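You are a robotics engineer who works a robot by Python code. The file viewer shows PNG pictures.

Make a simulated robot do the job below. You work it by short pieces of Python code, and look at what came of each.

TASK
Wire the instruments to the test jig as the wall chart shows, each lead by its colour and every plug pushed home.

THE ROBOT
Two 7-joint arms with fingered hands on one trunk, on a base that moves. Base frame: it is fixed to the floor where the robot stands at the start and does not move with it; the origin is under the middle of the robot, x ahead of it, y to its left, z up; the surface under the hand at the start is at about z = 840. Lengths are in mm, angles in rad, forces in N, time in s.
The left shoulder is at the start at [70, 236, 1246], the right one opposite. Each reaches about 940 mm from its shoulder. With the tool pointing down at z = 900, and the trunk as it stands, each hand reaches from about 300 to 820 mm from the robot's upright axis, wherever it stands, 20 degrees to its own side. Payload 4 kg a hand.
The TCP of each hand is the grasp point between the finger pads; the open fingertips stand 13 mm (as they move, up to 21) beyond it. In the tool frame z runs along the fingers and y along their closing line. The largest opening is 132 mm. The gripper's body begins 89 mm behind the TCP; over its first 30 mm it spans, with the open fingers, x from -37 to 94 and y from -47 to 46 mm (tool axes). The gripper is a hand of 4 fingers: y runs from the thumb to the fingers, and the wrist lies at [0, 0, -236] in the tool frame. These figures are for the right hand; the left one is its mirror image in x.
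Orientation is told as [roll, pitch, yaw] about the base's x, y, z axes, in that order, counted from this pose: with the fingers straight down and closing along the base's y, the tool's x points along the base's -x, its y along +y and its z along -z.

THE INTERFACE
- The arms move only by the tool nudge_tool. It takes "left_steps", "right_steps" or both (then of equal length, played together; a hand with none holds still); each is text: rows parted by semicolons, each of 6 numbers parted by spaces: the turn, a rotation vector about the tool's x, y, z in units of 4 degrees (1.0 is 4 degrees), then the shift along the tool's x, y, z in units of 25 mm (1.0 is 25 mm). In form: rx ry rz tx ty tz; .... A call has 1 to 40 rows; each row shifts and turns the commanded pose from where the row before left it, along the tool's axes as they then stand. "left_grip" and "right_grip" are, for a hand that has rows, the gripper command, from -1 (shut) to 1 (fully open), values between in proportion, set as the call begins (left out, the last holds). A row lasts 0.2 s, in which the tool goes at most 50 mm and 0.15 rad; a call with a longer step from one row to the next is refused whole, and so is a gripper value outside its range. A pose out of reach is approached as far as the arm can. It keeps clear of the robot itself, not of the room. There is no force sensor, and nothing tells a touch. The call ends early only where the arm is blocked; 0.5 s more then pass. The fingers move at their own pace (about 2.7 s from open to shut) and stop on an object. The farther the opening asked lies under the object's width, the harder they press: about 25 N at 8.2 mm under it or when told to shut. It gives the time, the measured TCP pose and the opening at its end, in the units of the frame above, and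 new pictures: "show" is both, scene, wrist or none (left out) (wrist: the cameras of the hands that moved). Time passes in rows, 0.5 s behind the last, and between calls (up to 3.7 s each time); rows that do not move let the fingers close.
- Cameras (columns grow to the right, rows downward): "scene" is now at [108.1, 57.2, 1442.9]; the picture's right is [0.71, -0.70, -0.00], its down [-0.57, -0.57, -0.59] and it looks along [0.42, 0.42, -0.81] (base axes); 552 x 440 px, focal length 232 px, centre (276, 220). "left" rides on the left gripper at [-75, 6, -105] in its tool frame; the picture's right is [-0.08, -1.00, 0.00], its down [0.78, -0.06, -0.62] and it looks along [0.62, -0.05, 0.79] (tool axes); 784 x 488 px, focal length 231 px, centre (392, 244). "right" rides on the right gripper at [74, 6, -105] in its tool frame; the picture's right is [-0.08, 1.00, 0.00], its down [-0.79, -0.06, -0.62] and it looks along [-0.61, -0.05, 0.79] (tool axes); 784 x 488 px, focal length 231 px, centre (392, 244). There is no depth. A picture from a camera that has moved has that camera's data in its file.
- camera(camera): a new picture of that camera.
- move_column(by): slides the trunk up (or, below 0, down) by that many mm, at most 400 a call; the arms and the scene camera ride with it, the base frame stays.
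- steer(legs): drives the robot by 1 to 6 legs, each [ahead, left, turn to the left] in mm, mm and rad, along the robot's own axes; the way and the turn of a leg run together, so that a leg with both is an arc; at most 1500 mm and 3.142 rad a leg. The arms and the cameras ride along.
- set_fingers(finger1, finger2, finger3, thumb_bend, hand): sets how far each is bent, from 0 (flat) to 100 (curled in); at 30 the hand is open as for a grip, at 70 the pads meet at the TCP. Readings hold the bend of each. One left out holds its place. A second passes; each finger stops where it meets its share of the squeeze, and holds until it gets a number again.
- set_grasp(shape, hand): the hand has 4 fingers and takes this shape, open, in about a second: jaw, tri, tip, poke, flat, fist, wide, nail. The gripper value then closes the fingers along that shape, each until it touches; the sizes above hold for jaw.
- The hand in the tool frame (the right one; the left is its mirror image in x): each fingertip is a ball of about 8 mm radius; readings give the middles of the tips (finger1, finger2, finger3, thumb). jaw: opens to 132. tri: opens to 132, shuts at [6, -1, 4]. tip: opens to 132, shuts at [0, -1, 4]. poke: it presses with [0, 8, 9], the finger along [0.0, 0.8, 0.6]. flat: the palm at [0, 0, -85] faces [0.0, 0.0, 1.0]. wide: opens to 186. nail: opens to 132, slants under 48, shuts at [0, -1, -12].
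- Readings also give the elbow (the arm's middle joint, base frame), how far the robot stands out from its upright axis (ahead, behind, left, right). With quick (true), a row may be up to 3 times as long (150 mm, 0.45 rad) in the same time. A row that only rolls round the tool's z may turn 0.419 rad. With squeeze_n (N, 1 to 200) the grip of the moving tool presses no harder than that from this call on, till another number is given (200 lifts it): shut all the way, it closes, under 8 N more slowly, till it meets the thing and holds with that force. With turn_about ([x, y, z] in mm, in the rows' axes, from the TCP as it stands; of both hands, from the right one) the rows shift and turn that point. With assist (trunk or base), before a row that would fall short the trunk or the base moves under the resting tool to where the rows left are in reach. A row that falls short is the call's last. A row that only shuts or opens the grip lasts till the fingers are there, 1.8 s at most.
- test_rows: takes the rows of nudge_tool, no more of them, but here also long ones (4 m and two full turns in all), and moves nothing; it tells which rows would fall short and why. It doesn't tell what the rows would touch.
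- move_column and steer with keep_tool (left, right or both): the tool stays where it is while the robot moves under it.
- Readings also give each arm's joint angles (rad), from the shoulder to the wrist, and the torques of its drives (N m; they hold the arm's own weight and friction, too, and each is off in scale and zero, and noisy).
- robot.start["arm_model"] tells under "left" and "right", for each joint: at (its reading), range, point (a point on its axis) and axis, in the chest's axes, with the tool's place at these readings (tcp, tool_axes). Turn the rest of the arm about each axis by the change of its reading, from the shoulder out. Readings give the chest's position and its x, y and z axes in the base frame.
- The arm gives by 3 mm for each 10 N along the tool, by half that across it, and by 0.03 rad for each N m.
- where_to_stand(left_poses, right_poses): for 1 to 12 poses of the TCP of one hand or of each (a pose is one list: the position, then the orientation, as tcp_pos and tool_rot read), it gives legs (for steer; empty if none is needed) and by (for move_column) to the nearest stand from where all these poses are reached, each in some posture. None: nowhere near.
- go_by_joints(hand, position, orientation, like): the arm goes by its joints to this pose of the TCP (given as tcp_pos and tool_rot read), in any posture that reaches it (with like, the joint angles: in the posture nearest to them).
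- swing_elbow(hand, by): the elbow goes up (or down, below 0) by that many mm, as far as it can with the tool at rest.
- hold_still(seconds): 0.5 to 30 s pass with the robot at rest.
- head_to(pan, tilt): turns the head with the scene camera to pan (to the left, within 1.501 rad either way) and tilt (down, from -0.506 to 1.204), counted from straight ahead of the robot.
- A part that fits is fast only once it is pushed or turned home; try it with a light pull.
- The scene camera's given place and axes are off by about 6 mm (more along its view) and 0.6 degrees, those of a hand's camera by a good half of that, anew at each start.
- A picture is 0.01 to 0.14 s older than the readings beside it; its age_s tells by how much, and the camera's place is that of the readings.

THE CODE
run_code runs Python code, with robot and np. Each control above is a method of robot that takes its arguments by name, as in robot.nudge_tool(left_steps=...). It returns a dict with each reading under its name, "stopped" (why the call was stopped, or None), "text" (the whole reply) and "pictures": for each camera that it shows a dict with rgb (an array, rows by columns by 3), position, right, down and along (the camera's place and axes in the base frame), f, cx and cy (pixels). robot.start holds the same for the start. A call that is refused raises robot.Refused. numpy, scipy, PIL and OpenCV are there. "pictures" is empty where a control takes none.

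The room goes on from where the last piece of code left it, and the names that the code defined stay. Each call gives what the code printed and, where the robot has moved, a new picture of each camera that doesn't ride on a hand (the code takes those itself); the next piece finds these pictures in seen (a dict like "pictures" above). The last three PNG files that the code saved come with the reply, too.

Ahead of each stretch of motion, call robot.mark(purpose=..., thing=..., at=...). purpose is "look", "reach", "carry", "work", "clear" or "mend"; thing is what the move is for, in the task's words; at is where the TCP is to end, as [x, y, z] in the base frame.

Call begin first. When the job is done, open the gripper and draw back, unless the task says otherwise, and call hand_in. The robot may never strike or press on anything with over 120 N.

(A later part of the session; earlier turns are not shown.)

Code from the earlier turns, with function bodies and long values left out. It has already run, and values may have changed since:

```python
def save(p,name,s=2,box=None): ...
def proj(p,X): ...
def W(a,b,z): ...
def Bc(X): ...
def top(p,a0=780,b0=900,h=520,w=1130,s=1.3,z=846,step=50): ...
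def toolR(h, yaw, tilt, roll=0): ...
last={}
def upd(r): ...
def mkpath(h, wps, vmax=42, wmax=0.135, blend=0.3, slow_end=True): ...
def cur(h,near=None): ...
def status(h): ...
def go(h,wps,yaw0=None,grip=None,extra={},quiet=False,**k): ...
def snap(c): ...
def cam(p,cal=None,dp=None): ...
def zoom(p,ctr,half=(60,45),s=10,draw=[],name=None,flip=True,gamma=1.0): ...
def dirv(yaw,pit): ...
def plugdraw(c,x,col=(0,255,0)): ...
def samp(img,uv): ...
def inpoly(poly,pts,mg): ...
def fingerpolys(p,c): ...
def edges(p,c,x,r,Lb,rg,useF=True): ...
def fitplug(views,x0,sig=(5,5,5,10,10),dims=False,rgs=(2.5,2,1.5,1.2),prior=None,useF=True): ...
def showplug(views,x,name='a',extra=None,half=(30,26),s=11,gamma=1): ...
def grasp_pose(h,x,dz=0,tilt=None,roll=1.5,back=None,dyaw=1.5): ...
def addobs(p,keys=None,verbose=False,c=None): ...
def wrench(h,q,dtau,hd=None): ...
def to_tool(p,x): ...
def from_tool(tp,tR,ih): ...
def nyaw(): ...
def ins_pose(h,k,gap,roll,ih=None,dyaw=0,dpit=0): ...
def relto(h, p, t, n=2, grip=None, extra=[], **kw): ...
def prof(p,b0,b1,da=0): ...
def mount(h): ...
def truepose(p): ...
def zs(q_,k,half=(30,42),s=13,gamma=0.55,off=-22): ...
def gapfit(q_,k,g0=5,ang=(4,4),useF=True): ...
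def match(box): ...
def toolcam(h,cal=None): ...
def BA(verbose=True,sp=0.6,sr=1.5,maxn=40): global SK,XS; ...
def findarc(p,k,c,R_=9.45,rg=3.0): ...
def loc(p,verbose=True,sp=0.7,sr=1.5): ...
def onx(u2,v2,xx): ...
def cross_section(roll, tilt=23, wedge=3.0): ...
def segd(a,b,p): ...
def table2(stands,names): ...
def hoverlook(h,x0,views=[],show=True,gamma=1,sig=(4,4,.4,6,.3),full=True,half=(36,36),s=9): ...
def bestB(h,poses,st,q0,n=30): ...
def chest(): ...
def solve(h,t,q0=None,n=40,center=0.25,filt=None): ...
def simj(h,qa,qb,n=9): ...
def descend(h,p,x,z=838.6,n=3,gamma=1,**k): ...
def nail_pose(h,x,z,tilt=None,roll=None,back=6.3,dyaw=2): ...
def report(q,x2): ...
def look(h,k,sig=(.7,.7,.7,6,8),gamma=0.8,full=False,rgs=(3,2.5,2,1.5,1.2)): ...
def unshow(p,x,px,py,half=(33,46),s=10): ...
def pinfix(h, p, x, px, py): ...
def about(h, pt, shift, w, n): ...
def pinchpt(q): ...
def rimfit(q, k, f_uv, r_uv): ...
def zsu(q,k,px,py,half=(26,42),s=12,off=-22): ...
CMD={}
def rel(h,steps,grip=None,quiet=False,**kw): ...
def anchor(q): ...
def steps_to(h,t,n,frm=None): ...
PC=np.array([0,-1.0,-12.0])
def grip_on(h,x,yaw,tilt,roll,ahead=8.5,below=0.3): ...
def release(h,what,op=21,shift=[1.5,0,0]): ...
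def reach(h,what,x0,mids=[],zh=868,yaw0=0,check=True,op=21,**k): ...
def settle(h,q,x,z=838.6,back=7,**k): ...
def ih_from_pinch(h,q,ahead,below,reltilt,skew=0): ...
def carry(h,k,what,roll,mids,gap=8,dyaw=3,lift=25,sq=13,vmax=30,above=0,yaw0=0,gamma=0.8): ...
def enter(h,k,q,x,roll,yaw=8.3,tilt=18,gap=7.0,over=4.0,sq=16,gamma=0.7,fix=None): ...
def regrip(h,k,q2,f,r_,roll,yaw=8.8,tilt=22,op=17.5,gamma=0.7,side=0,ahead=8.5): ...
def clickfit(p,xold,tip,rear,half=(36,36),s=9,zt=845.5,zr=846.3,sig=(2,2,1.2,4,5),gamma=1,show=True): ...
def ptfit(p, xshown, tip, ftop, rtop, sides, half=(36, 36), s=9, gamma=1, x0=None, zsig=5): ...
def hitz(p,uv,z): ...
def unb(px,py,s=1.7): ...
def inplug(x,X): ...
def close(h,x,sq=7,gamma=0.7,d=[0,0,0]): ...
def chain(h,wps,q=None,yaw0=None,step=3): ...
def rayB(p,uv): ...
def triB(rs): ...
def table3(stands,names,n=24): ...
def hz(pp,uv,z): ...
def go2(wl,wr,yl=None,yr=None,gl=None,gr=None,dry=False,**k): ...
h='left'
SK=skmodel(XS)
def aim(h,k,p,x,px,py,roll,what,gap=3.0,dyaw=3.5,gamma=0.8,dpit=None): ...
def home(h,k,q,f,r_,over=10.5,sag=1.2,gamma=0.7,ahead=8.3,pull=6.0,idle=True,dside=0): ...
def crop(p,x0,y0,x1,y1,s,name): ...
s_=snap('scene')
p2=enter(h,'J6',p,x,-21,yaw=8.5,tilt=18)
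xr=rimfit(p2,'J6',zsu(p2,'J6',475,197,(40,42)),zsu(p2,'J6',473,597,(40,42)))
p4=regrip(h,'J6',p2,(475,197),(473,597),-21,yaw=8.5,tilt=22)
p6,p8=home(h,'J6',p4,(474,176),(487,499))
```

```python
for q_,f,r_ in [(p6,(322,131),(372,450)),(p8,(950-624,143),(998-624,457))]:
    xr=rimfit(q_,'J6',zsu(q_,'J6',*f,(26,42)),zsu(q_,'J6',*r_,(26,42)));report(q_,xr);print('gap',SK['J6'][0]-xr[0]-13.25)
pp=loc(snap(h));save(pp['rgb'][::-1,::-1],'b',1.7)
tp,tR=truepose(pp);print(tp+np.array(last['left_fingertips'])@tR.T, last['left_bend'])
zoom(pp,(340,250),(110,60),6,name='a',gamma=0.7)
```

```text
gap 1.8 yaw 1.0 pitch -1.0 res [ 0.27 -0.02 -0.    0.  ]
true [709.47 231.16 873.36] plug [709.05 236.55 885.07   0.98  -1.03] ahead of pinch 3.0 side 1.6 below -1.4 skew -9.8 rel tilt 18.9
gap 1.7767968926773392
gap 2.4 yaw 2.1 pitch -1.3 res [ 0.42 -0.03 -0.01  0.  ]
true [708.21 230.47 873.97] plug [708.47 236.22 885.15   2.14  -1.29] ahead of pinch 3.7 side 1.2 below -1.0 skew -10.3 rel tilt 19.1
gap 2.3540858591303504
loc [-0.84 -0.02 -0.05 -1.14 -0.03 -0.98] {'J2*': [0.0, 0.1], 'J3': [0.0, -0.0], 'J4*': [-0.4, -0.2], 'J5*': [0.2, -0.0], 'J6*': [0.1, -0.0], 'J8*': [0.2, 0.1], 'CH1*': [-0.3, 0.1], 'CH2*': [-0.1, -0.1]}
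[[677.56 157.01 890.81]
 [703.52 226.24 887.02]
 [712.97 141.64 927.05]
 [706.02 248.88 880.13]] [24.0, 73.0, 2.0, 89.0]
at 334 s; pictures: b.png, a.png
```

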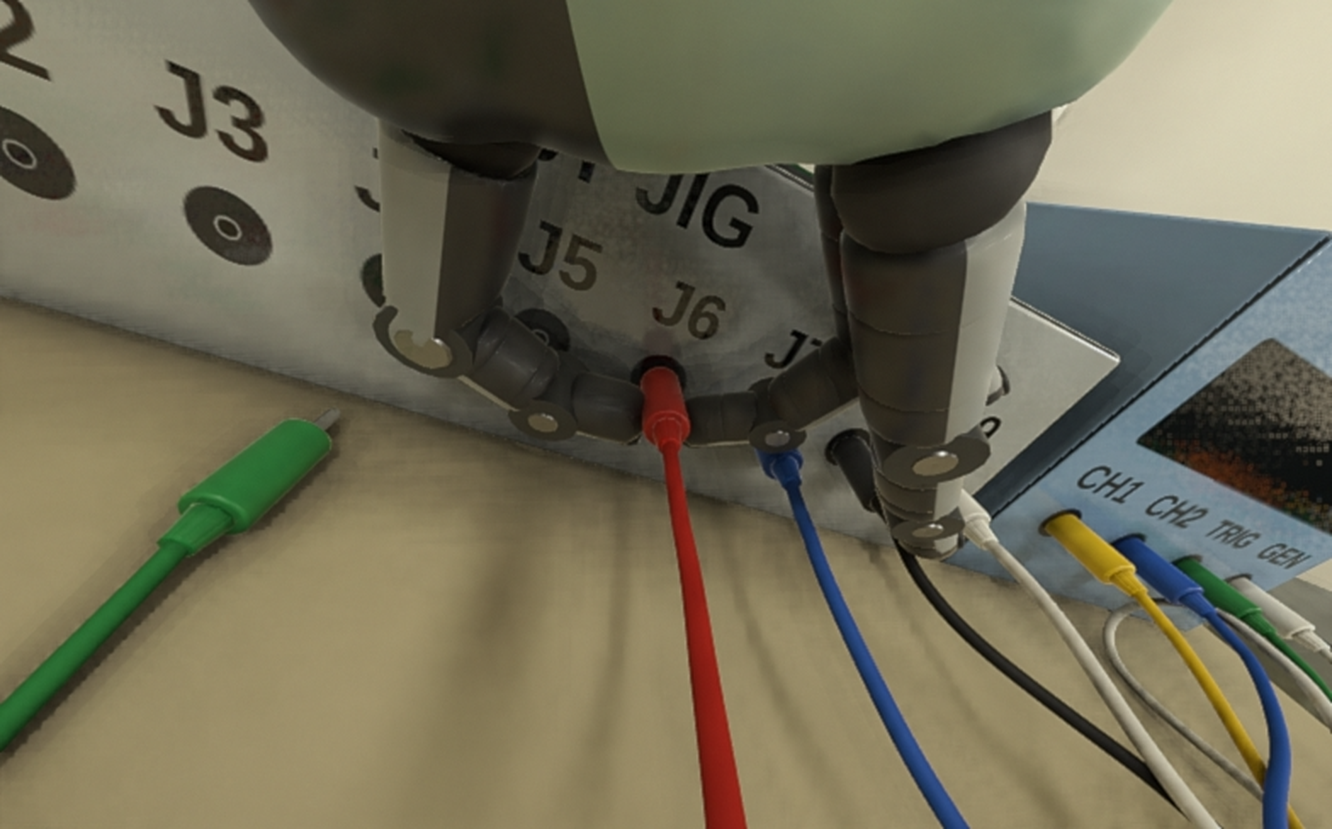

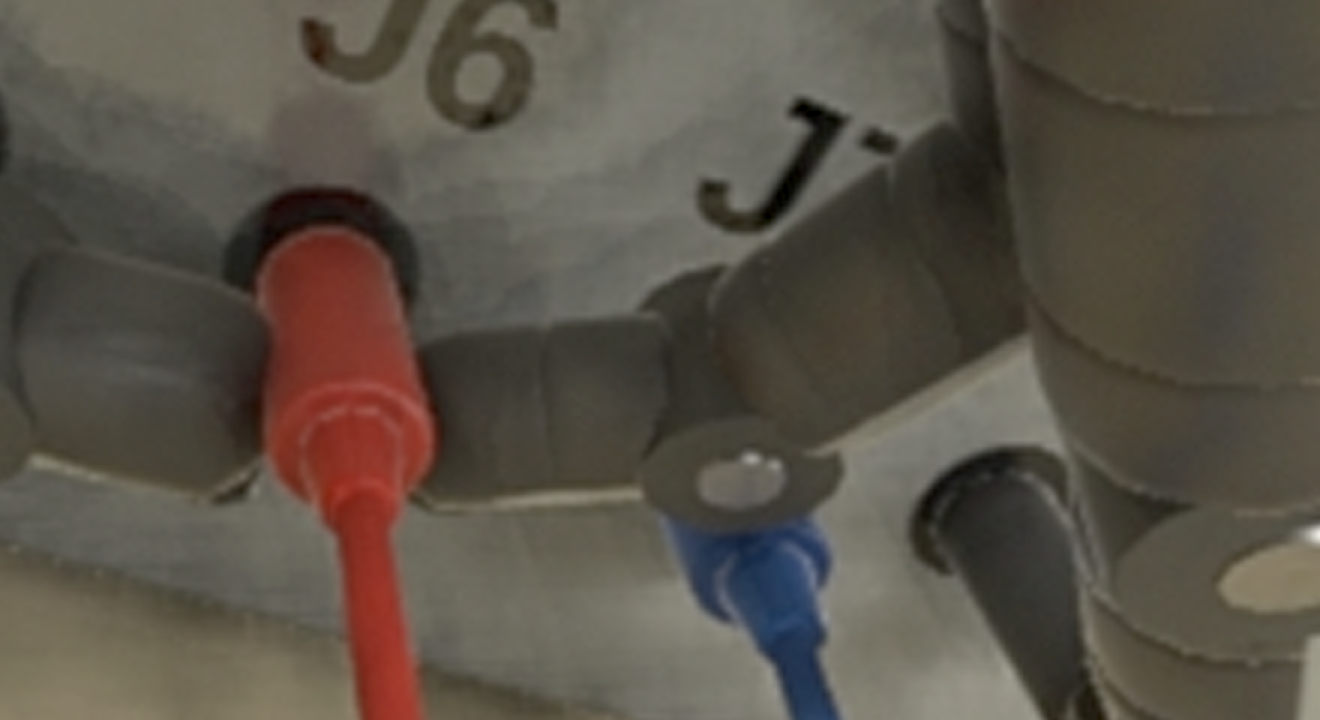

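```python
k='J6'
xg=np.r_[SK[k]-dirv(nyaw(),0)*(2.3+13.25),nyaw(),0]
t=grip_on(h,xg,-8.3+nyaw()+0.8,22,-21,ahead=9.3,below=0.9);print(t,CMD[h][0],truepose(pp)[0])
print(PC)
```

```text
[702.96 231.66 875.67  -8.36  22.   -21.  ] [703.47 231.16 873.96] [708.21 230.47 873.98]
[  0.  -1. -12.]
at 334 s; pictures: none, as the robot has not moved
```

```python
robot.mark(purpose='mend',thing='red plug into J6',at=W(*(t[:3]+[5,0,0])).tolist())
rel(h,[[0,0,0],[0,0,0]],grip=17.5,quiet=True)
rel(h,steps_to(h,t,1))
q=loc(snap(h),False);anchor(q);print('true',truepose(q)[0],'miss',t[:3]-truepose(q)[0]);q['t']=t;p4=q
save(zs(q,k,(40,42),12,0.7),'a',1);print(last['left_bend'])
```

```text
left t 335.2 pose [704.9 230.6 877.   -8.7  22.3 -21.3] open 18.6 q [ 1.6   0.59 -1.94  1.48 -0.69  0.03  0.85] elbow [ 404.  538. 1245.] stopped None
   tips [[-23.0, 101.5, -11.9], [0.2, 17.0, -11.1], [23.2, 100.5, -9.5], [0.4, -19.0, -11.7]] tq [20.09, 0.01, 7.45, -0.36, 0.79, 0.13, 0.01]
true [704.92 231.24 876.78] miss [-1.97  0.42 -1.11]
[1.0, 70.0, 3.0, 54.0]
at 335 s; pictures: scene, a.png
```

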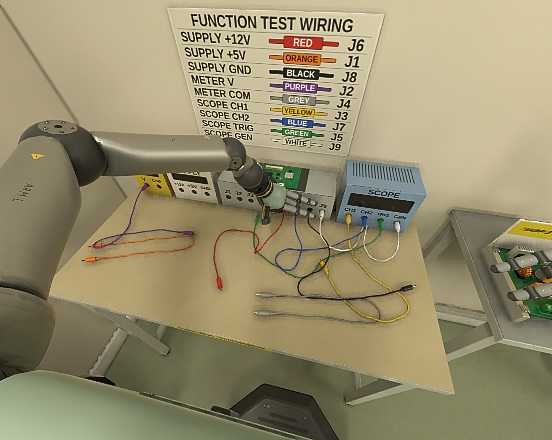

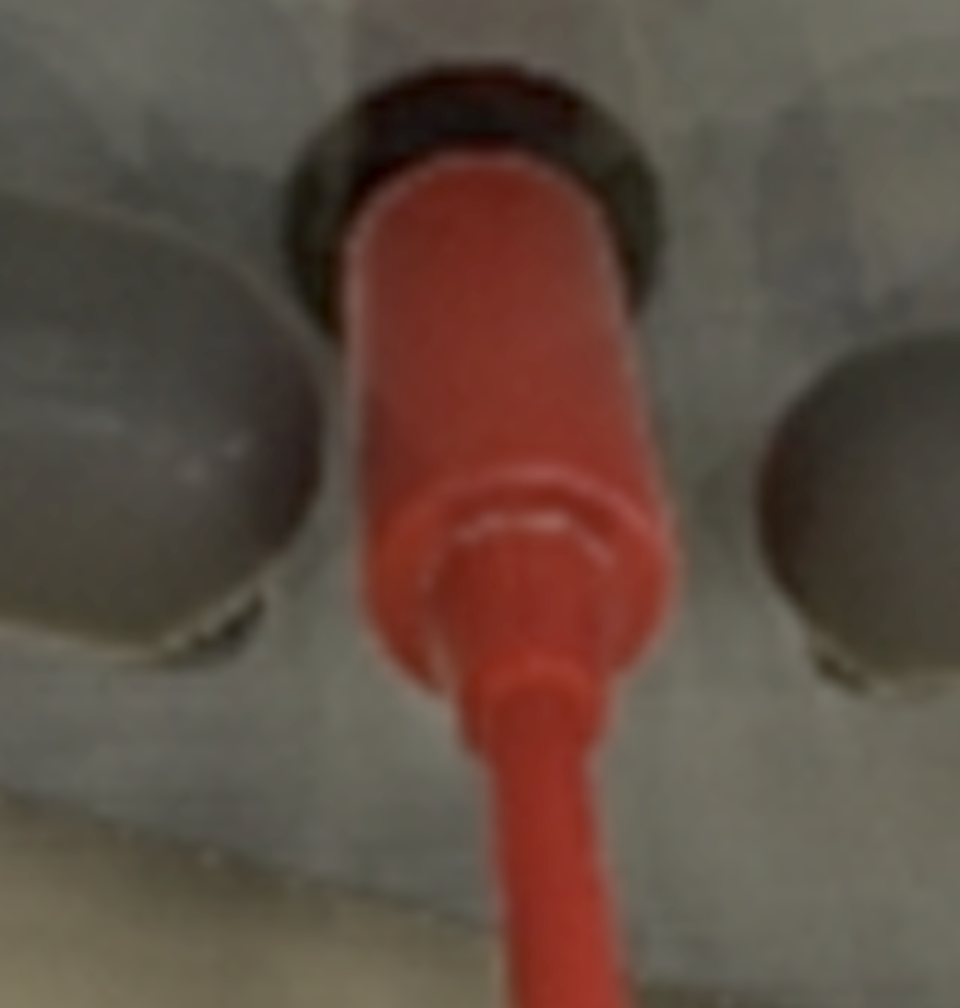

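```python
xr=rimfit(p4,k,zsu(p4,k,482,152,(40,42)),zsu(p4,k,529,471,(40,42)));report(p4,xr);print(nyaw())
showplug([p4],xr,'a',half=(36,40),s=9,gamma=0.7)
```

```text
gap 3.1 yaw 1.7 pitch -0.1 res [ 0.11 -0.01 -0.    0.  ]
true [704.92 231.24 876.78] plug [707.78 236.32 884.83   1.7   -0.11] ahead of pinch 6.2 side -0.9 below 1.6 skew -9.6 rel tilt 18.3
-0.8580830058790673
at 335 s; pictures: a.png
```

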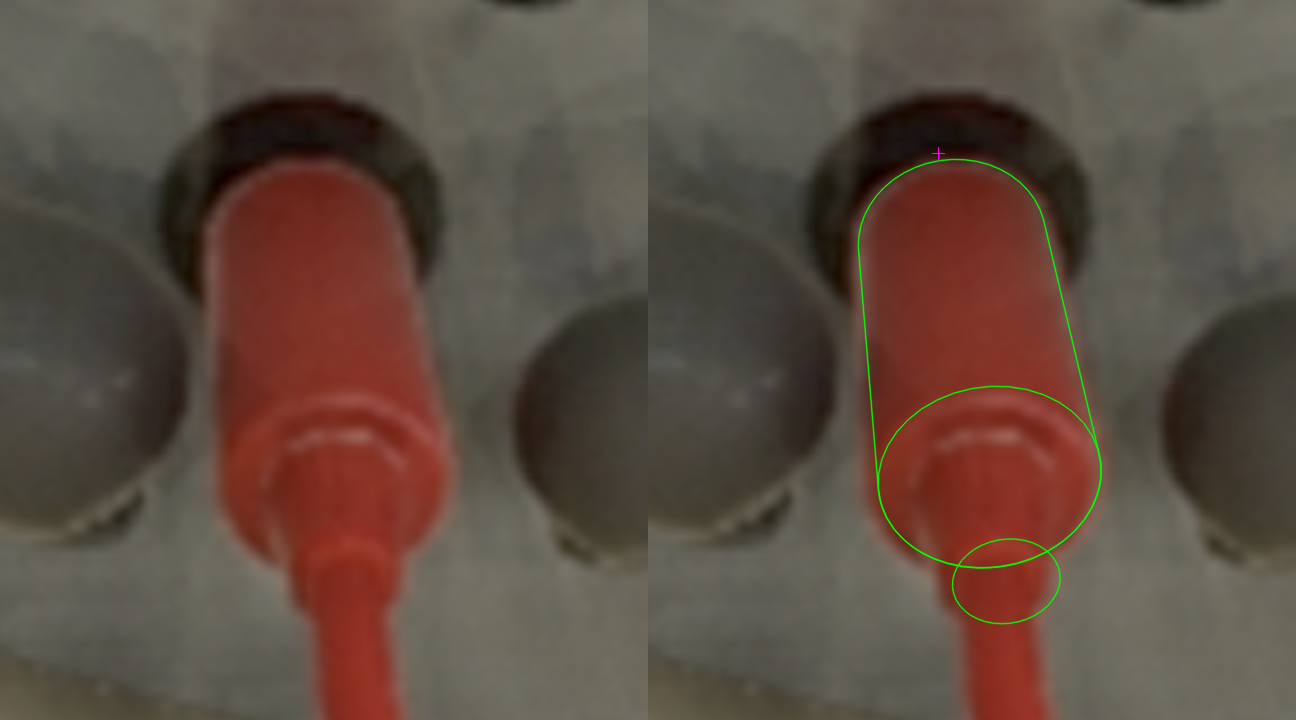

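```python
rel(h,[[-3.3,0.3,-1.2]],quiet=True)
rel(h,[[0,0,0]],grip=0,squeeze_n=45,quiet=True);print(last['left_bend'],last['left_fingertips'],last.get('t'))
upd(robot.set_fingers(finger3=0,hand=h));print(last['left_bend'],last['left_fingertips'])
q=loc(snap(h),False);print(truepose(q)[0],CMD[h][0]);status(h)
save(zs(q,k,(40,42),12,0.7),'a',1)
```

```text
[11.0, 74.0, 12.0, 91.0] [[-22.7, 93.0, -3.8], [0.2, 9.9, -12.1], [23.2, 91.9, -2.6], [-0.3, -13.8, -14.4]] None
[15.0, 74.0, 9.0, 91.0] [[-23.1, 89.3, -0.9], [0.2, 9.9, -12.1], [23.2, 93.6, -5.4], [-0.3, -13.8, -14.4]]
[700.49 231.9  874.99] [701.62 231.54 875.58]
left t 338.1 pose [700.7 231.8 874.9  -8.6  22.  -21.2] open 91.1 q [ 1.59  0.6  -1.94  1.5  -0.69  0.02  0.85] elbow [ 404.  542. 1243.] stopped None
   tips [[-23.1, 89.3, -0.9], [0.2, 9.9, -12.1], [23.2, 93.6, -5.4], [-0.3, -13.8, -14.4]] tq [20.35, -0.36, 7.98, -0.02, 1.09, 0.28, -0.05]
at 338 s; pictures: scene, a.png
```

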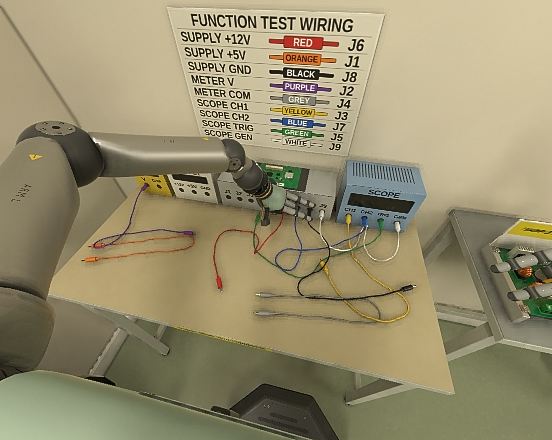

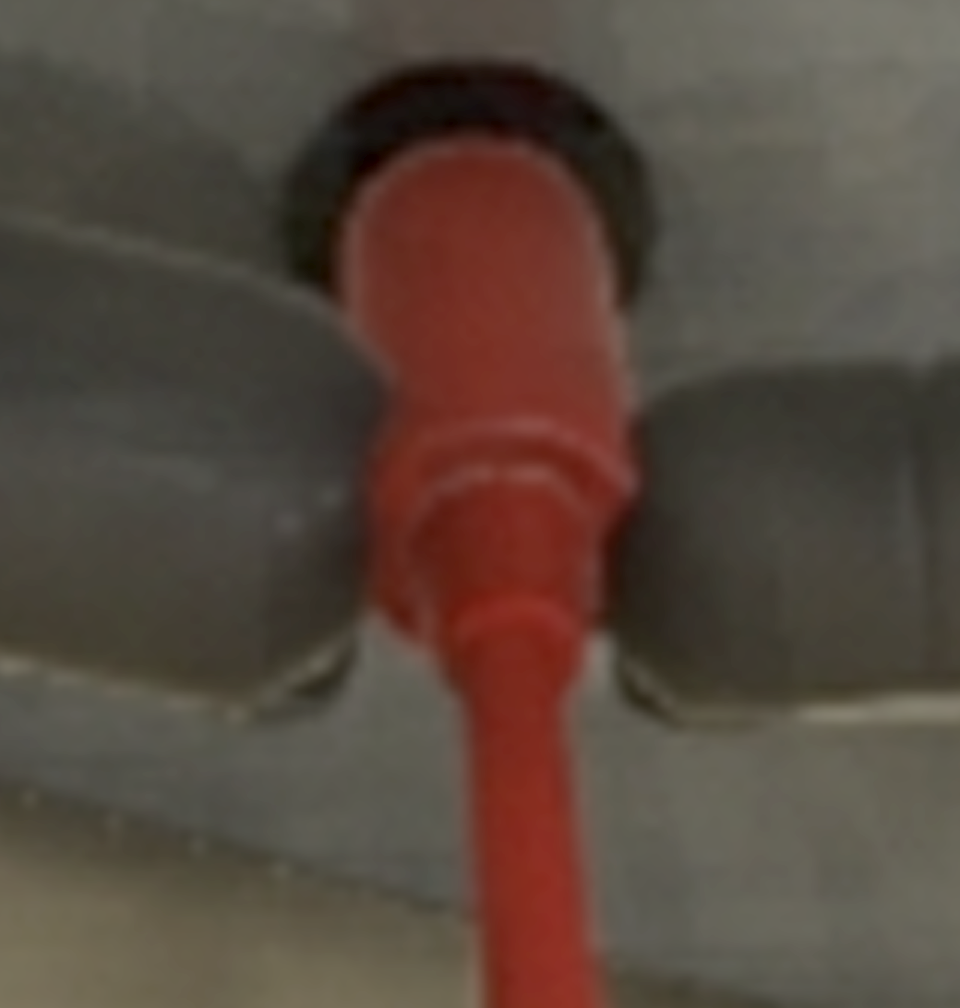

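```python
def push(h,k,q,fwd,dside=0,sag=1.2,pull=6.0,gamma=0.7):
    tp=truepose(q)[0];o=np.array(cur(h,0)[3:]);tgt=tp+[fwd,dside,sag]
    d=tgt-CMD[h][0];rel(h,[d/5]*5)
    q6=loc(snap(h),False);tp=truepose(q6)[0];print(tp,last[h+'_bend']);q8=q6
    if pull:
        d=tp+[-pull,-0.3*dside,0.6]-CMD[h][0];rel(h,[d/3]*3)
        q8=loc(snap(h),False);print(truepose(q8)[0])
    save(np.hstack([zs(q_,k,(26,42),12,gamma) for q_ in (q6,q8)]),'a',1);return q6,q8
robot.mark(purpose='work',thing='red plug into J6',at=W(705,232,875).tolist())
p6,p8=push(h,k,q,14.0,dside=0.5,sag=1.5)
```

```text
left t 339.5 pose [705.  230.4 873.8  -8.6  21.8 -21.2] open 90.5 q [ 1.59  0.58 -1.94  1.46 -0.69  0.04  0.84] elbow [ 407.  533. 1242.] stopped None
   tips [[-23.1, 89.3, -0.9], [0.2, 9.9, -12.1], [23.2, 94.4, -5.3], [-0.3, -13.2, -14.1]] tq [25.08, 0.33, 10.27, -5.11, 3.03, -2.85, -0.06]
[706.02 231.5  873.41] [15.0, 74.0, 8.0, 91.0]
left t 340.3 pose [703.6 231.1 874.1  -8.5  22.4 -21.3] open 90.7 q [ 1.61  0.6  -1.96  1.5  -0.66  0.02  0.86] elbow [ 403.  542. 1246.] stopped None
   tips [[-23.1, 89.3, -0.9], [0.2, 9.9, -12.1], [23.2, 94.4, -5.3], [0.1, -14.4, -13.9]] tq [17.44, -0.73, 6.39, 2.77, -0.14, 1.96, 0.01]
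[704.43 231.67 873.84]
at 340 s; pictures: scene, a.png
```

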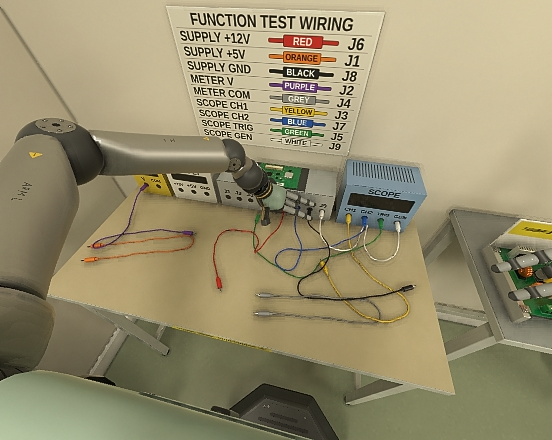

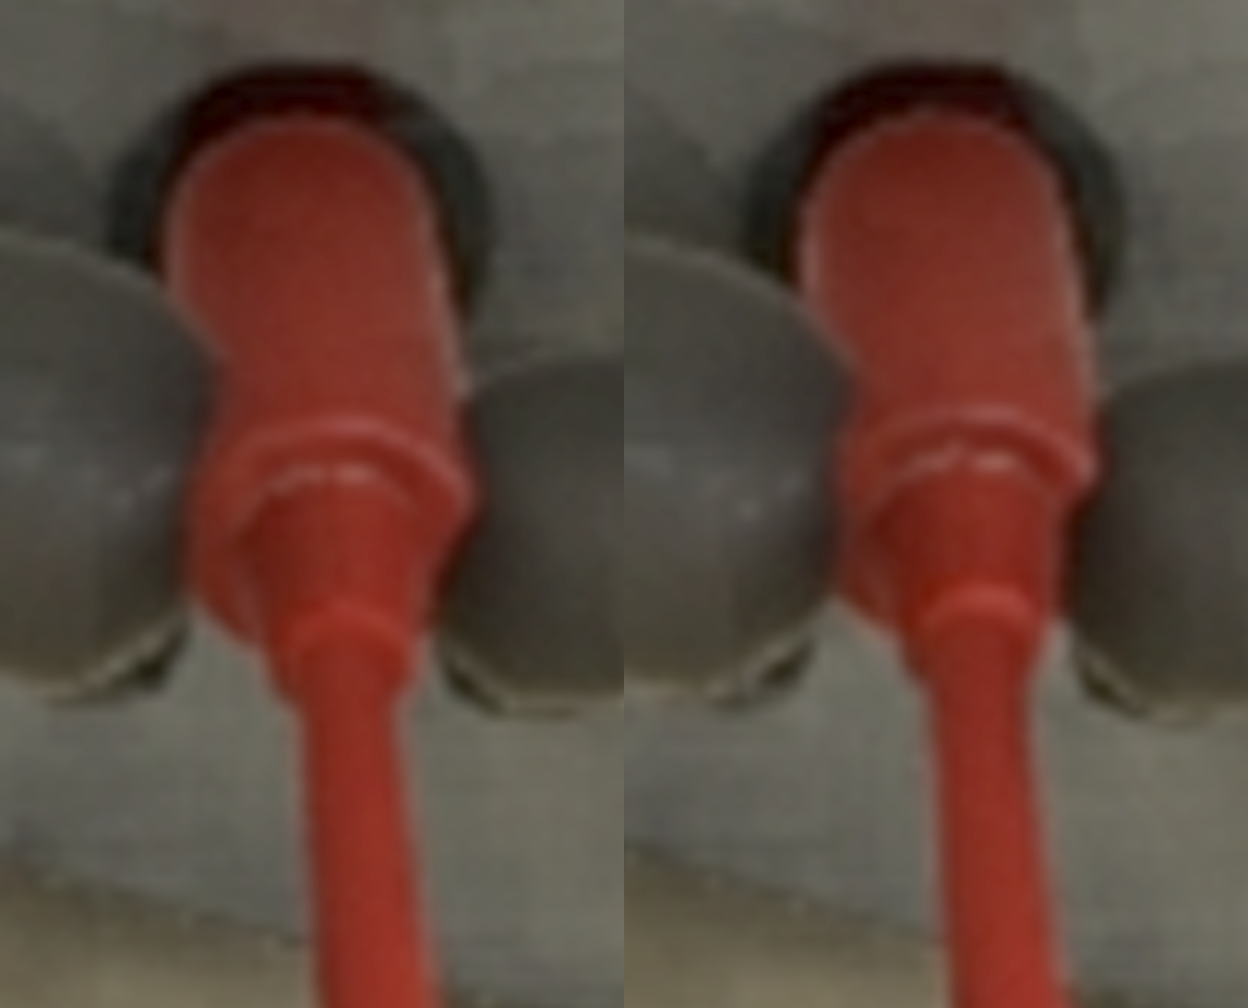

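```python
xr=rimfit(p8,k,zsu(p8,k,938-624,112,(26,42)),zsu(p8,k,968-624,413,(26,42)))
pp=loc(snap(h));save(pp['rgb'][::-1,::-1],'b',1.7)
xg,sd=fitplug([pp],[692,329,846.3,-3,1],sig=(8,8,.4,8,.5),rgs=(6,4,3,2,1.5,1.2));print(xg,sd)
showplug([pp],xg,'a',half=(60,50),s=5.5)
s_=snap('scene');save(top(s_,a0=740,b0=460,h=300,w=380,s=3.2),'c',1)
```

```text
gap -1.0 yaw 0.3 pitch 1.4 res [ 0.1 -0.   0.   0. ]
loc [-0.73  0.45  0.33 -1.35 -0.05 -0.07] {'J2*': [0.0, -0.0], 'J3': [0.0, 0.0], 'J5*': [-0.1, -0.1], 'J6*': [0.0, -0.1], 'J8*': [0.1, 0.1], 'J9*': [0.0, 0.1], 'CH1*': [-0.3, 0.0], 'CH2*': [-0.0, -0.0]}
[685.83 325.53 847.88  -0.6    0.8 ] [0.24 0.14 0.22 0.31 0.44]
Traceback (most recent call last):
  File "code197", line 4, in <module>
    showplug([pp],xg,'a',half=(60,50),s=5.5)
    ~~~~~~~~^^^^^^^^^^^^^^^^^^^^^^^^^^^^^^^^
  File "code15", line 69, in showplug
    ims.append(np.hstack([zoom(p,proj(c,np.array(x[:3])),half,s,[],gamma=gamma),zoom(p,proj(c,np.array(x[:3])),half,s,dr,gamma=gamma)]))
                          ~~~~^^^^^^^^^^^^^^^^^^^^^^^^^^^^^^^^^^^^^^^^^^^^^^^^^
  File "code12", line 17, in zoom
    im=cv2.warpAffine(p['rgb'],M,(w*s,h*s),flags=cv2.INTER_CUBIC|cv2.WARP_INVERSE_MAP)
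cv2.error: OpenCV(4.12.0) :-1: error: (-5:Bad argument) in function 'warpAffine'
> Overload resolution failed:
>  - Can't parse 'dsize'. Sequence item with index 0 has a wrong type
>  - Can't parse 'dsize'. Sequence item with index 0 has a wrong type
at 340 s; pictures: b.png
```

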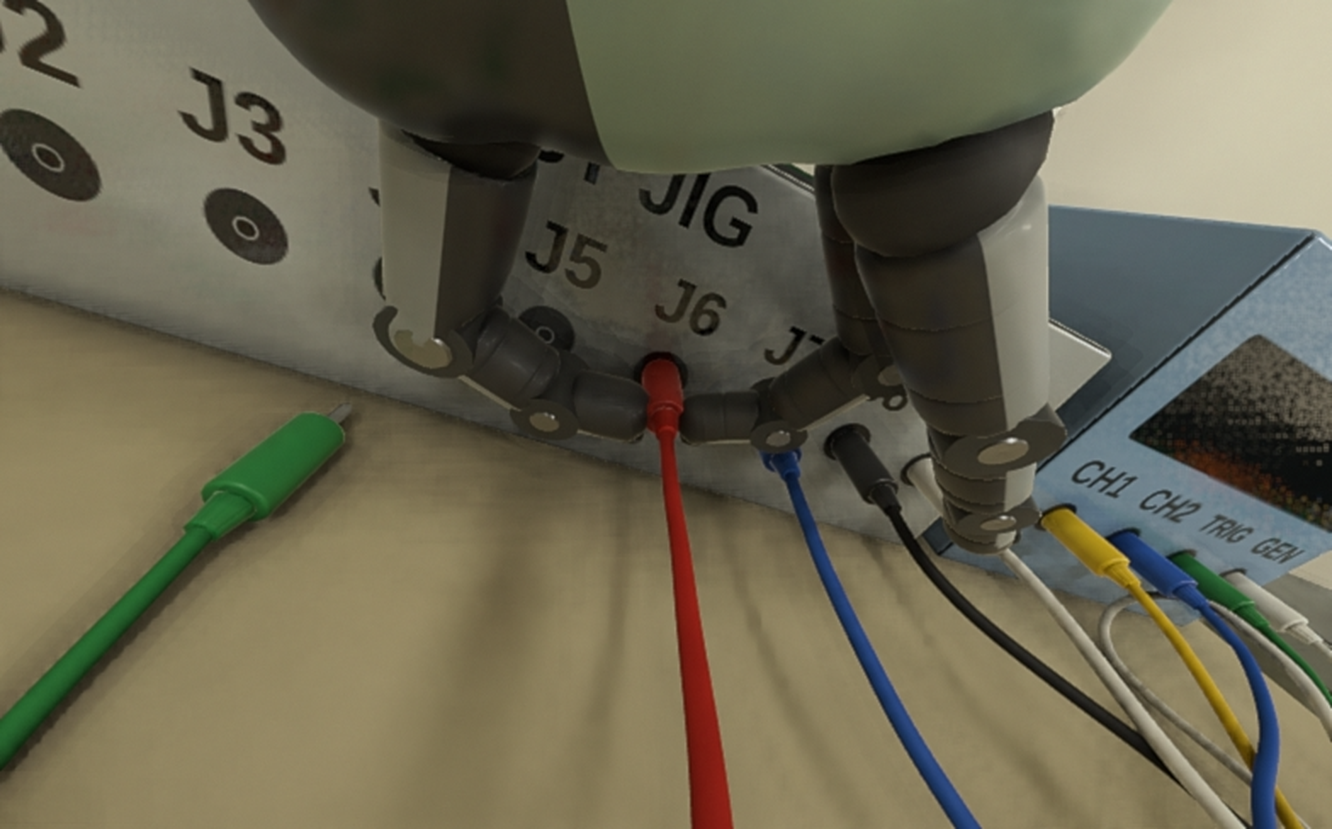

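```python
def tool_pt(px,py,xplane,s=1.7):
    u=783-px/s;v=487-py/s
    d=np.array([-0.08,-1,0])*(u-392)/231+np.array([0.78,-0.06,-0.62])*(v-244)/231+np.array([0.62,-0.05,0.79]);o=np.array([-75,6,-105.])
    return o+d*(xplane-o[0])/d[0]
for n_,a_ in dict(f2dip=(805,437,-10),f2pip=(915,372,-11),f1pip=(1045,440,-34),f1dip=(1075,512,-33),thdip=(520,422,-11),thpip=(405,347,-13),f2dip_shut=(772,438,-10),f2pip_shut=(888,376,-11)).items(): print(n_,tool_pt(*a_))
s_=snap('scene');save(top(s_,a0=740,b0=460,h=300,w=380,s=3.2),'c',1)
showplug([pp],xg,'a',half=(60,50),s=5)
```

```text
f2dip [-10.    39.62 -15.49]
f2pip [-11.    55.41 -43.34]
f1pip [-34.    64.73 -52.  ]
f1dip [-33.    89.64 -26.64]
thdip [-11.   -40.6  -15.17]
thpip [-13.   -58.04 -44.13]
f2dip_shut [-10.    30.91 -14.01]
f2pip_shut [-11.    50.41 -41.67]
at 340 s; pictures: c.png, a.png
```

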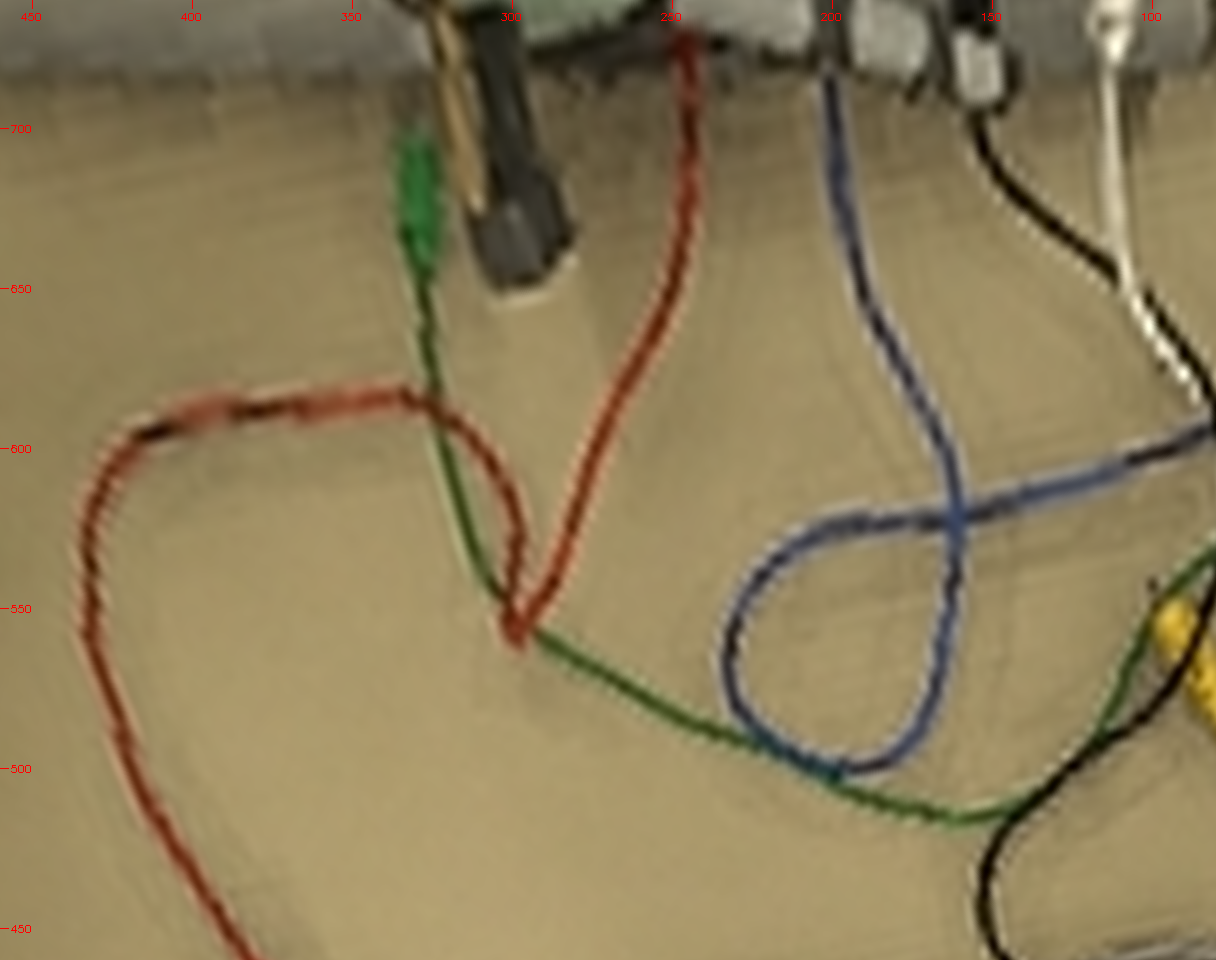

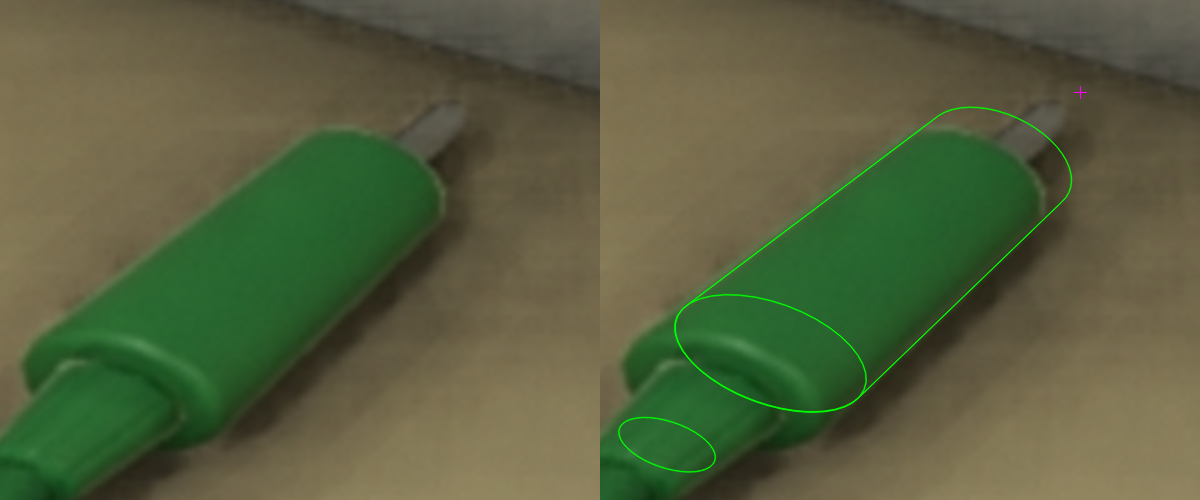

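```python
# red lead: points seen in the hand picture, met with the scene rays of the lead
img=s_['rgb'].astype(float)
def scene_uv(P):
    d=W(*P)-np.array(s_['position']);z=d@s_['along'];return np.array([s_['cx']-0.5+s_['f']*(d@s_['right'])/z,s_['cy']-0.5+s_['f']*(d@s_['down'])/z])
redtop=np.array([[700,244],[675,244],[650,250],[625,262],[600,272],[575,281],[555,288]],float)
o_s=Bc(s_['position']);R3=[]
im=pp['rgb'].astype(float);red=(im[...,0]-im[...,1]>55)&(im[...,0]>1.8*im[...,1])
ys,xs=np.nonzero(red);m=(ys<232)&(abs(xs-385)<40);ys,xs=ys[m],xs[m]
cx_={y:xs[ys==y].mean() for y in np.unique(ys)}
c=cam(pp,dp=pp['dp'])
for a_,b_ in redtop:
    P=np.array([a_,b_-1.5,846.]);P[0]+=5
    out=[]
    for z in np.arange(846,892,6):
        Q=o_s+(P-o_s)*(o_s[2]-z)/(o_s[2]-846);u,v=proj(c,Q);out.append((z,round(Q[0]),round(Q[1]),round(u-cx_.get(int(round(v)),np.nan),1)))
    print(out)
```

```text
[(np.int64(846), 705, 242, np.float64(38.2)), (np.int64(852), 700, 242, np.float64(33.8)), (np.int64(858), 694, 241, np.float64(29.0)), (np.int64(864), 689, 240, np.float64(23.0)), (np.int64(870), 684, 239, np.float64(16.9)), (np.int64(876), 678, 238, np.float64(10.0)), (np.int64(882), 673, 237, np.float64(2.0)), (np.int64(888), 668, 236, np.float64(-7.2))]
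[(np.int64(846), 680, 242, np.float64(46.0)), (np.int64(852), 675, 242, np.float64(41.0)), (np.int64(858), 670, 241, np.float64(35.3)), (np.int64(864), 665, 240, np.float64(28.8)), (np.int64(870), 660, 239, np.float64(22.3)), (np.int64(876), 654, 238, np.float64(13.7)), (np.int64(882), 649, 237, np.float64(3.4)), (np.int64(888), 644, 236, np.float64(-8.3))]
[(np.int64(846), 655, 248, np.float64(69.4)), (np.int64(852), 650, 248, np.float64(64.3)), (np.int64(858), 645, 247, np.float64(59.3)), (np.int64(864), 640, 246, np.float64(52.8)), (np.int64(870), 636, 245, np.float64(45.5)), (np.int64(876), 631, 244, np.float64(36.9)), (np.int64(882), 626, 243, np.float64(25.8)), (np.int64(888), 621, 242, np.float64(11.4))]
[(np.int64(846), 630, 260, np.float64(126.9)), (np.int64(852), 625, 259, np.float64(125.7)), (np.int64(858), 621, 258, np.float64(123.8)), (np.int64(864), 616, 257, np.float64(121.1)), (np.int64(870), 612, 256, np.float64(nan)), (np.int64(876), 607, 255, np.float64(nan)), (np.int64(882), 602, 254, np.float64(nan)), (np.int64(888), 598, 253, np.float64(nan))]
[(np.int64(846), 605, 270, np.float64(nan)), (np.int64(852), 601, 269, np.float64(nan)), (np.int64(858), 596, 268, np.float64(nan)), (np.int64(864), 592, 267, np.float64(nan)), (np.int64(870), 588, 266, np.float64(nan)), (np.int64(876), 583, 265, np.float64(nan)), (np.int64(882), 579, 263, np.float64(nan)), (np.int64(888), 574, 262, np.float64(nan))]
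[(np.int64(846), 580, 280, np.float64(nan)), (np.int64(852), 576, 278, np.float64(nan)), (np.int64(858), 572, 277, np.float64(nan)), (np.int64(864), 568, 276, np.float64(nan)), (np.int64(870), 564, 274, np.float64(nan)), (np.int64(876), 559, 273, np.float64(nan)), (np.int64(882), 555, 272, np.float64(nan)), (np.int64(888), 551, 270, np.float64(nan))]
[(np.int64(846), 560, 286, np.float64(nan)), (np.int64(852), 556, 285, np.float64(nan)), (np.int64(858), 552, 284, np.float64(nan)), (np.int64(864), 548, 282, np.float64(nan)), (np.int64(870), 544, 281, np.float64(nan)), (np.int64(876), 540, 280, np.float64(nan)), (np.int64(882), 537, 278, np.float64(nan)), (np.int64(888), 533, 277, np.float64(nan))]
at 340 s; pictures: none, as the robot has not moved
```

```python
REDC=np.array([[698,237.3,884.8],[688,237.3,884.5],[672,237,883.5],[648,237,884],[620,242,887],[598,253,887],[575,262,884]])
def seg_pts(P,n=12): return np.vstack([np.linspace(a,b,n) for a,b in zip(P[:-1],P[1:])])
def idle_clear(t,C,r_c=2.2):
    R=toolR('left',*t[3:]);out=[];Cp=seg_pts(C)
    for xx in (23,-23):
        ch=np.array([[xx,40,-90,11],[xx,65,-52,11],[xx,90,-27,10],[xx,103,-12,8.5]],float);S=seg_pts(ch);P=t[:3]+S[:,:3]@R.T
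        out.append((np.linalg.norm(P[:,None]-Cp[None],axis=2)-S[:,3:]-r_c).min())
    low=(t[:3]+np.array([-23,103,-12])@R.T)[2]-8-840
    return np.round(out,1),round(low,1)
xg=np.array([682.5,326.5,846.3,-0.6,0.8])
for off in (0,6,12):
  for dy in (3,8):
    g=nail_pose(h,xg,838.5,back=7,dyaw=dy,roll=2);g[1]+=off
    print(off,dy,g,idle_clear(g,REDC),idle_clear(g+[0,0,18,0,0,5],REDC),idle_clear(g+[0,12,18,0,0,5],REDC),idle_clear(g+[0,25,25,0,0,3],REDC),idle_clear(g+[0,32,45,0,0,0],REDC))
```

```text
0 3 [678.6  325.29 838.5   -3.6   16.    -2.  ] (array([-5.5,  4.8]), np.float64(-0.7)) (array([-9.4, -4.5]), np.float64(8.3)) (array([-5.6,  4.4]), np.float64(8.3)) (array([-0.6,  9. ]), np.float64(18.9)) (array([15.6,  9.7]), np.float64(44.3))
0 8 [678.47 325.03 838.5   -8.6   16.    -2.  ] (array([-6.1,  6.8]), np.float64(-0.7)) (array([-8.7, -2.5]), np.float64(8.3)) (array([-6.4,  6.3]), np.float64(8.3)) (array([-1.6, 10.7]), np.float64(18.9)) (array([15.5, 10.6]), np.float64(44.3))
6 3 [678.6  331.29 838.5   -3.6   16.    -2.  ] (array([-1.4,  9. ]), np.float64(-0.7)) (array([-10.4,  -0. ]), np.float64(8.3)) (array([-0.7,  8.9]), np.float64(8.3)) (array([ 4.8, 13.8]), np.float64(18.9)) (array([19.8, 15.2]), np.float64(44.3))
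6 8 [678.47 331.03 838.5   -8.6   16.    -2.  ] (array([-2.2, 10.9]), np.float64(-0.7)) (array([-11. ,   1.9]), np.float64(8.3)) (array([-1.5, 10.8]), np.float64(8.3)) (array([ 3.9, 15.4]), np.float64(18.9)) (array([19.5, 16.2]), np.float64(44.3))
12 3 [678.6  337.29 838.5   -3.6   16.    -2.  ] (array([ 2.7, 13.1]), np.float64(-0.7)) (array([-5.6,  4.4]), np.float64(8.3)) (array([ 4.2, 13.8]), np.float64(8.3)) (array([10.6, 18.6]), np.float64(18.9)) (array([24.5, 20.8]), np.float64(44.3))
12 8 [678.47 337.03 838.5   -8.6   16.    -2.  ] (array([ 1.9, 15. ]), np.float64(-0.7)) (array([-6.4,  6.3]), np.float64(8.3)) (array([ 3.3, 15.7]), np.float64(8.3)) (array([ 9.7, 20.2]), np.float64(18.9)) (array([24.1, 21.9]), np.float64(44.3))
at 340 s; pictures: none, as the robot has not moved
```

```python
xg,sd=fitplug([pp],[682,327.0,846.5,-0.6,0.8],sig=(3,3,.4,5,.5),rgs=(3,2,1.5,1.2));print(xg,sd)
showplug([pp],xg,'a',half=(60,50),s=5)
```

```text
[681.81 325.67 847.73  -0.6    0.65] [0.16 0.13 0.19 0.26 0.35]
at 340 s; pictures: a.png
```

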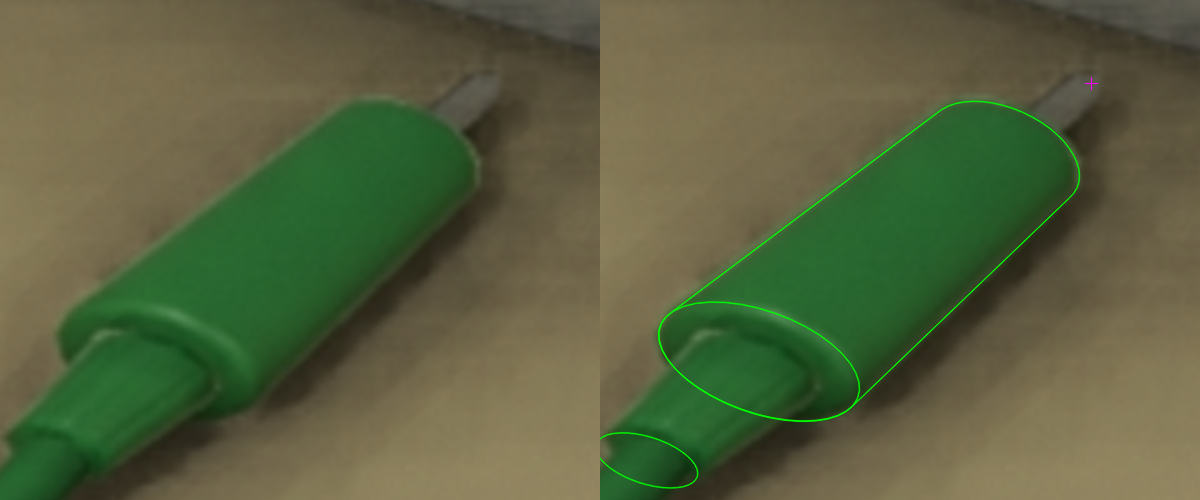

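```python
xg=np.array([681.5,326.3,846.4,-0.6,0.8])
g=nail_pose(h,xg,838.5,back=7.5,dyaw=6,roll=2.5);g[1]+=12
release(h,'red plug',op=18,shift=[3.5,0,0])
c0=cur(h,0)
wp=[c0+[-24,0,40,0,-2,1],[670,320,925,-7,17,-10],g+[-5,33,50,0,0,1],g+[-2,24,26,0,0,4]]
path,X=mkpath(h,[c0]+wp);print([idle_clear(t_,REDC)[0].tolist() for t_ in X][2:])
robot.mark(purpose='reach',thing='green plug',at=W(*g[:3]).tolist())
go(h,wp,yaw0=0,grip=44)
p,x=hoverlook(h,xg,sig=(3,3,.4,4,.3))
```

```text
[[84.4, 70.6], [66.8, 52.2], [38.7, 24.4], [17.9, 16.9], [8.6, 18.1]]
left t 343.0 pose [676.5 360.1 866.6  -6.6  15.8   1.7] open 42.7 q [ 1.73  0.61 -2.08  1.54 -0.98 -0.08  0.82] elbow [ 400.  546. 1283.] stopped None
   tips [[-22.9, 102.4, -11.8], [0.2, 30.3, -10.7], [22.8, 97.3, -7.9], [0.0, -31.9, -11.9]] tq [19.8, -0.19, 6.78, -0.9, 0.24, -0.32, 0.01]
loc [-0.96  0.21 -0.07  0.49 -0.08 -0.77] {'P5': [-0.1, 0.0], 'GND': [0.1, -0.1], 'J2': [0.1, 0.1], 'J3': [0.0, 0.0], 'J4': [-0.2, 0.0], 'J5*': [-0.0, -0.1], 'J8*': [0.1, -0.1], 'J9*': [-0.0, -0.2]}
plug [683.11 326.72 845.83   0.84   0.72] [0.34 0.13 0.34 0.4  0.29] vs guess [ 1.61  0.42 -0.57  1.44 -0.08]
at 343 s; pictures: scene, a.png, b.png
```

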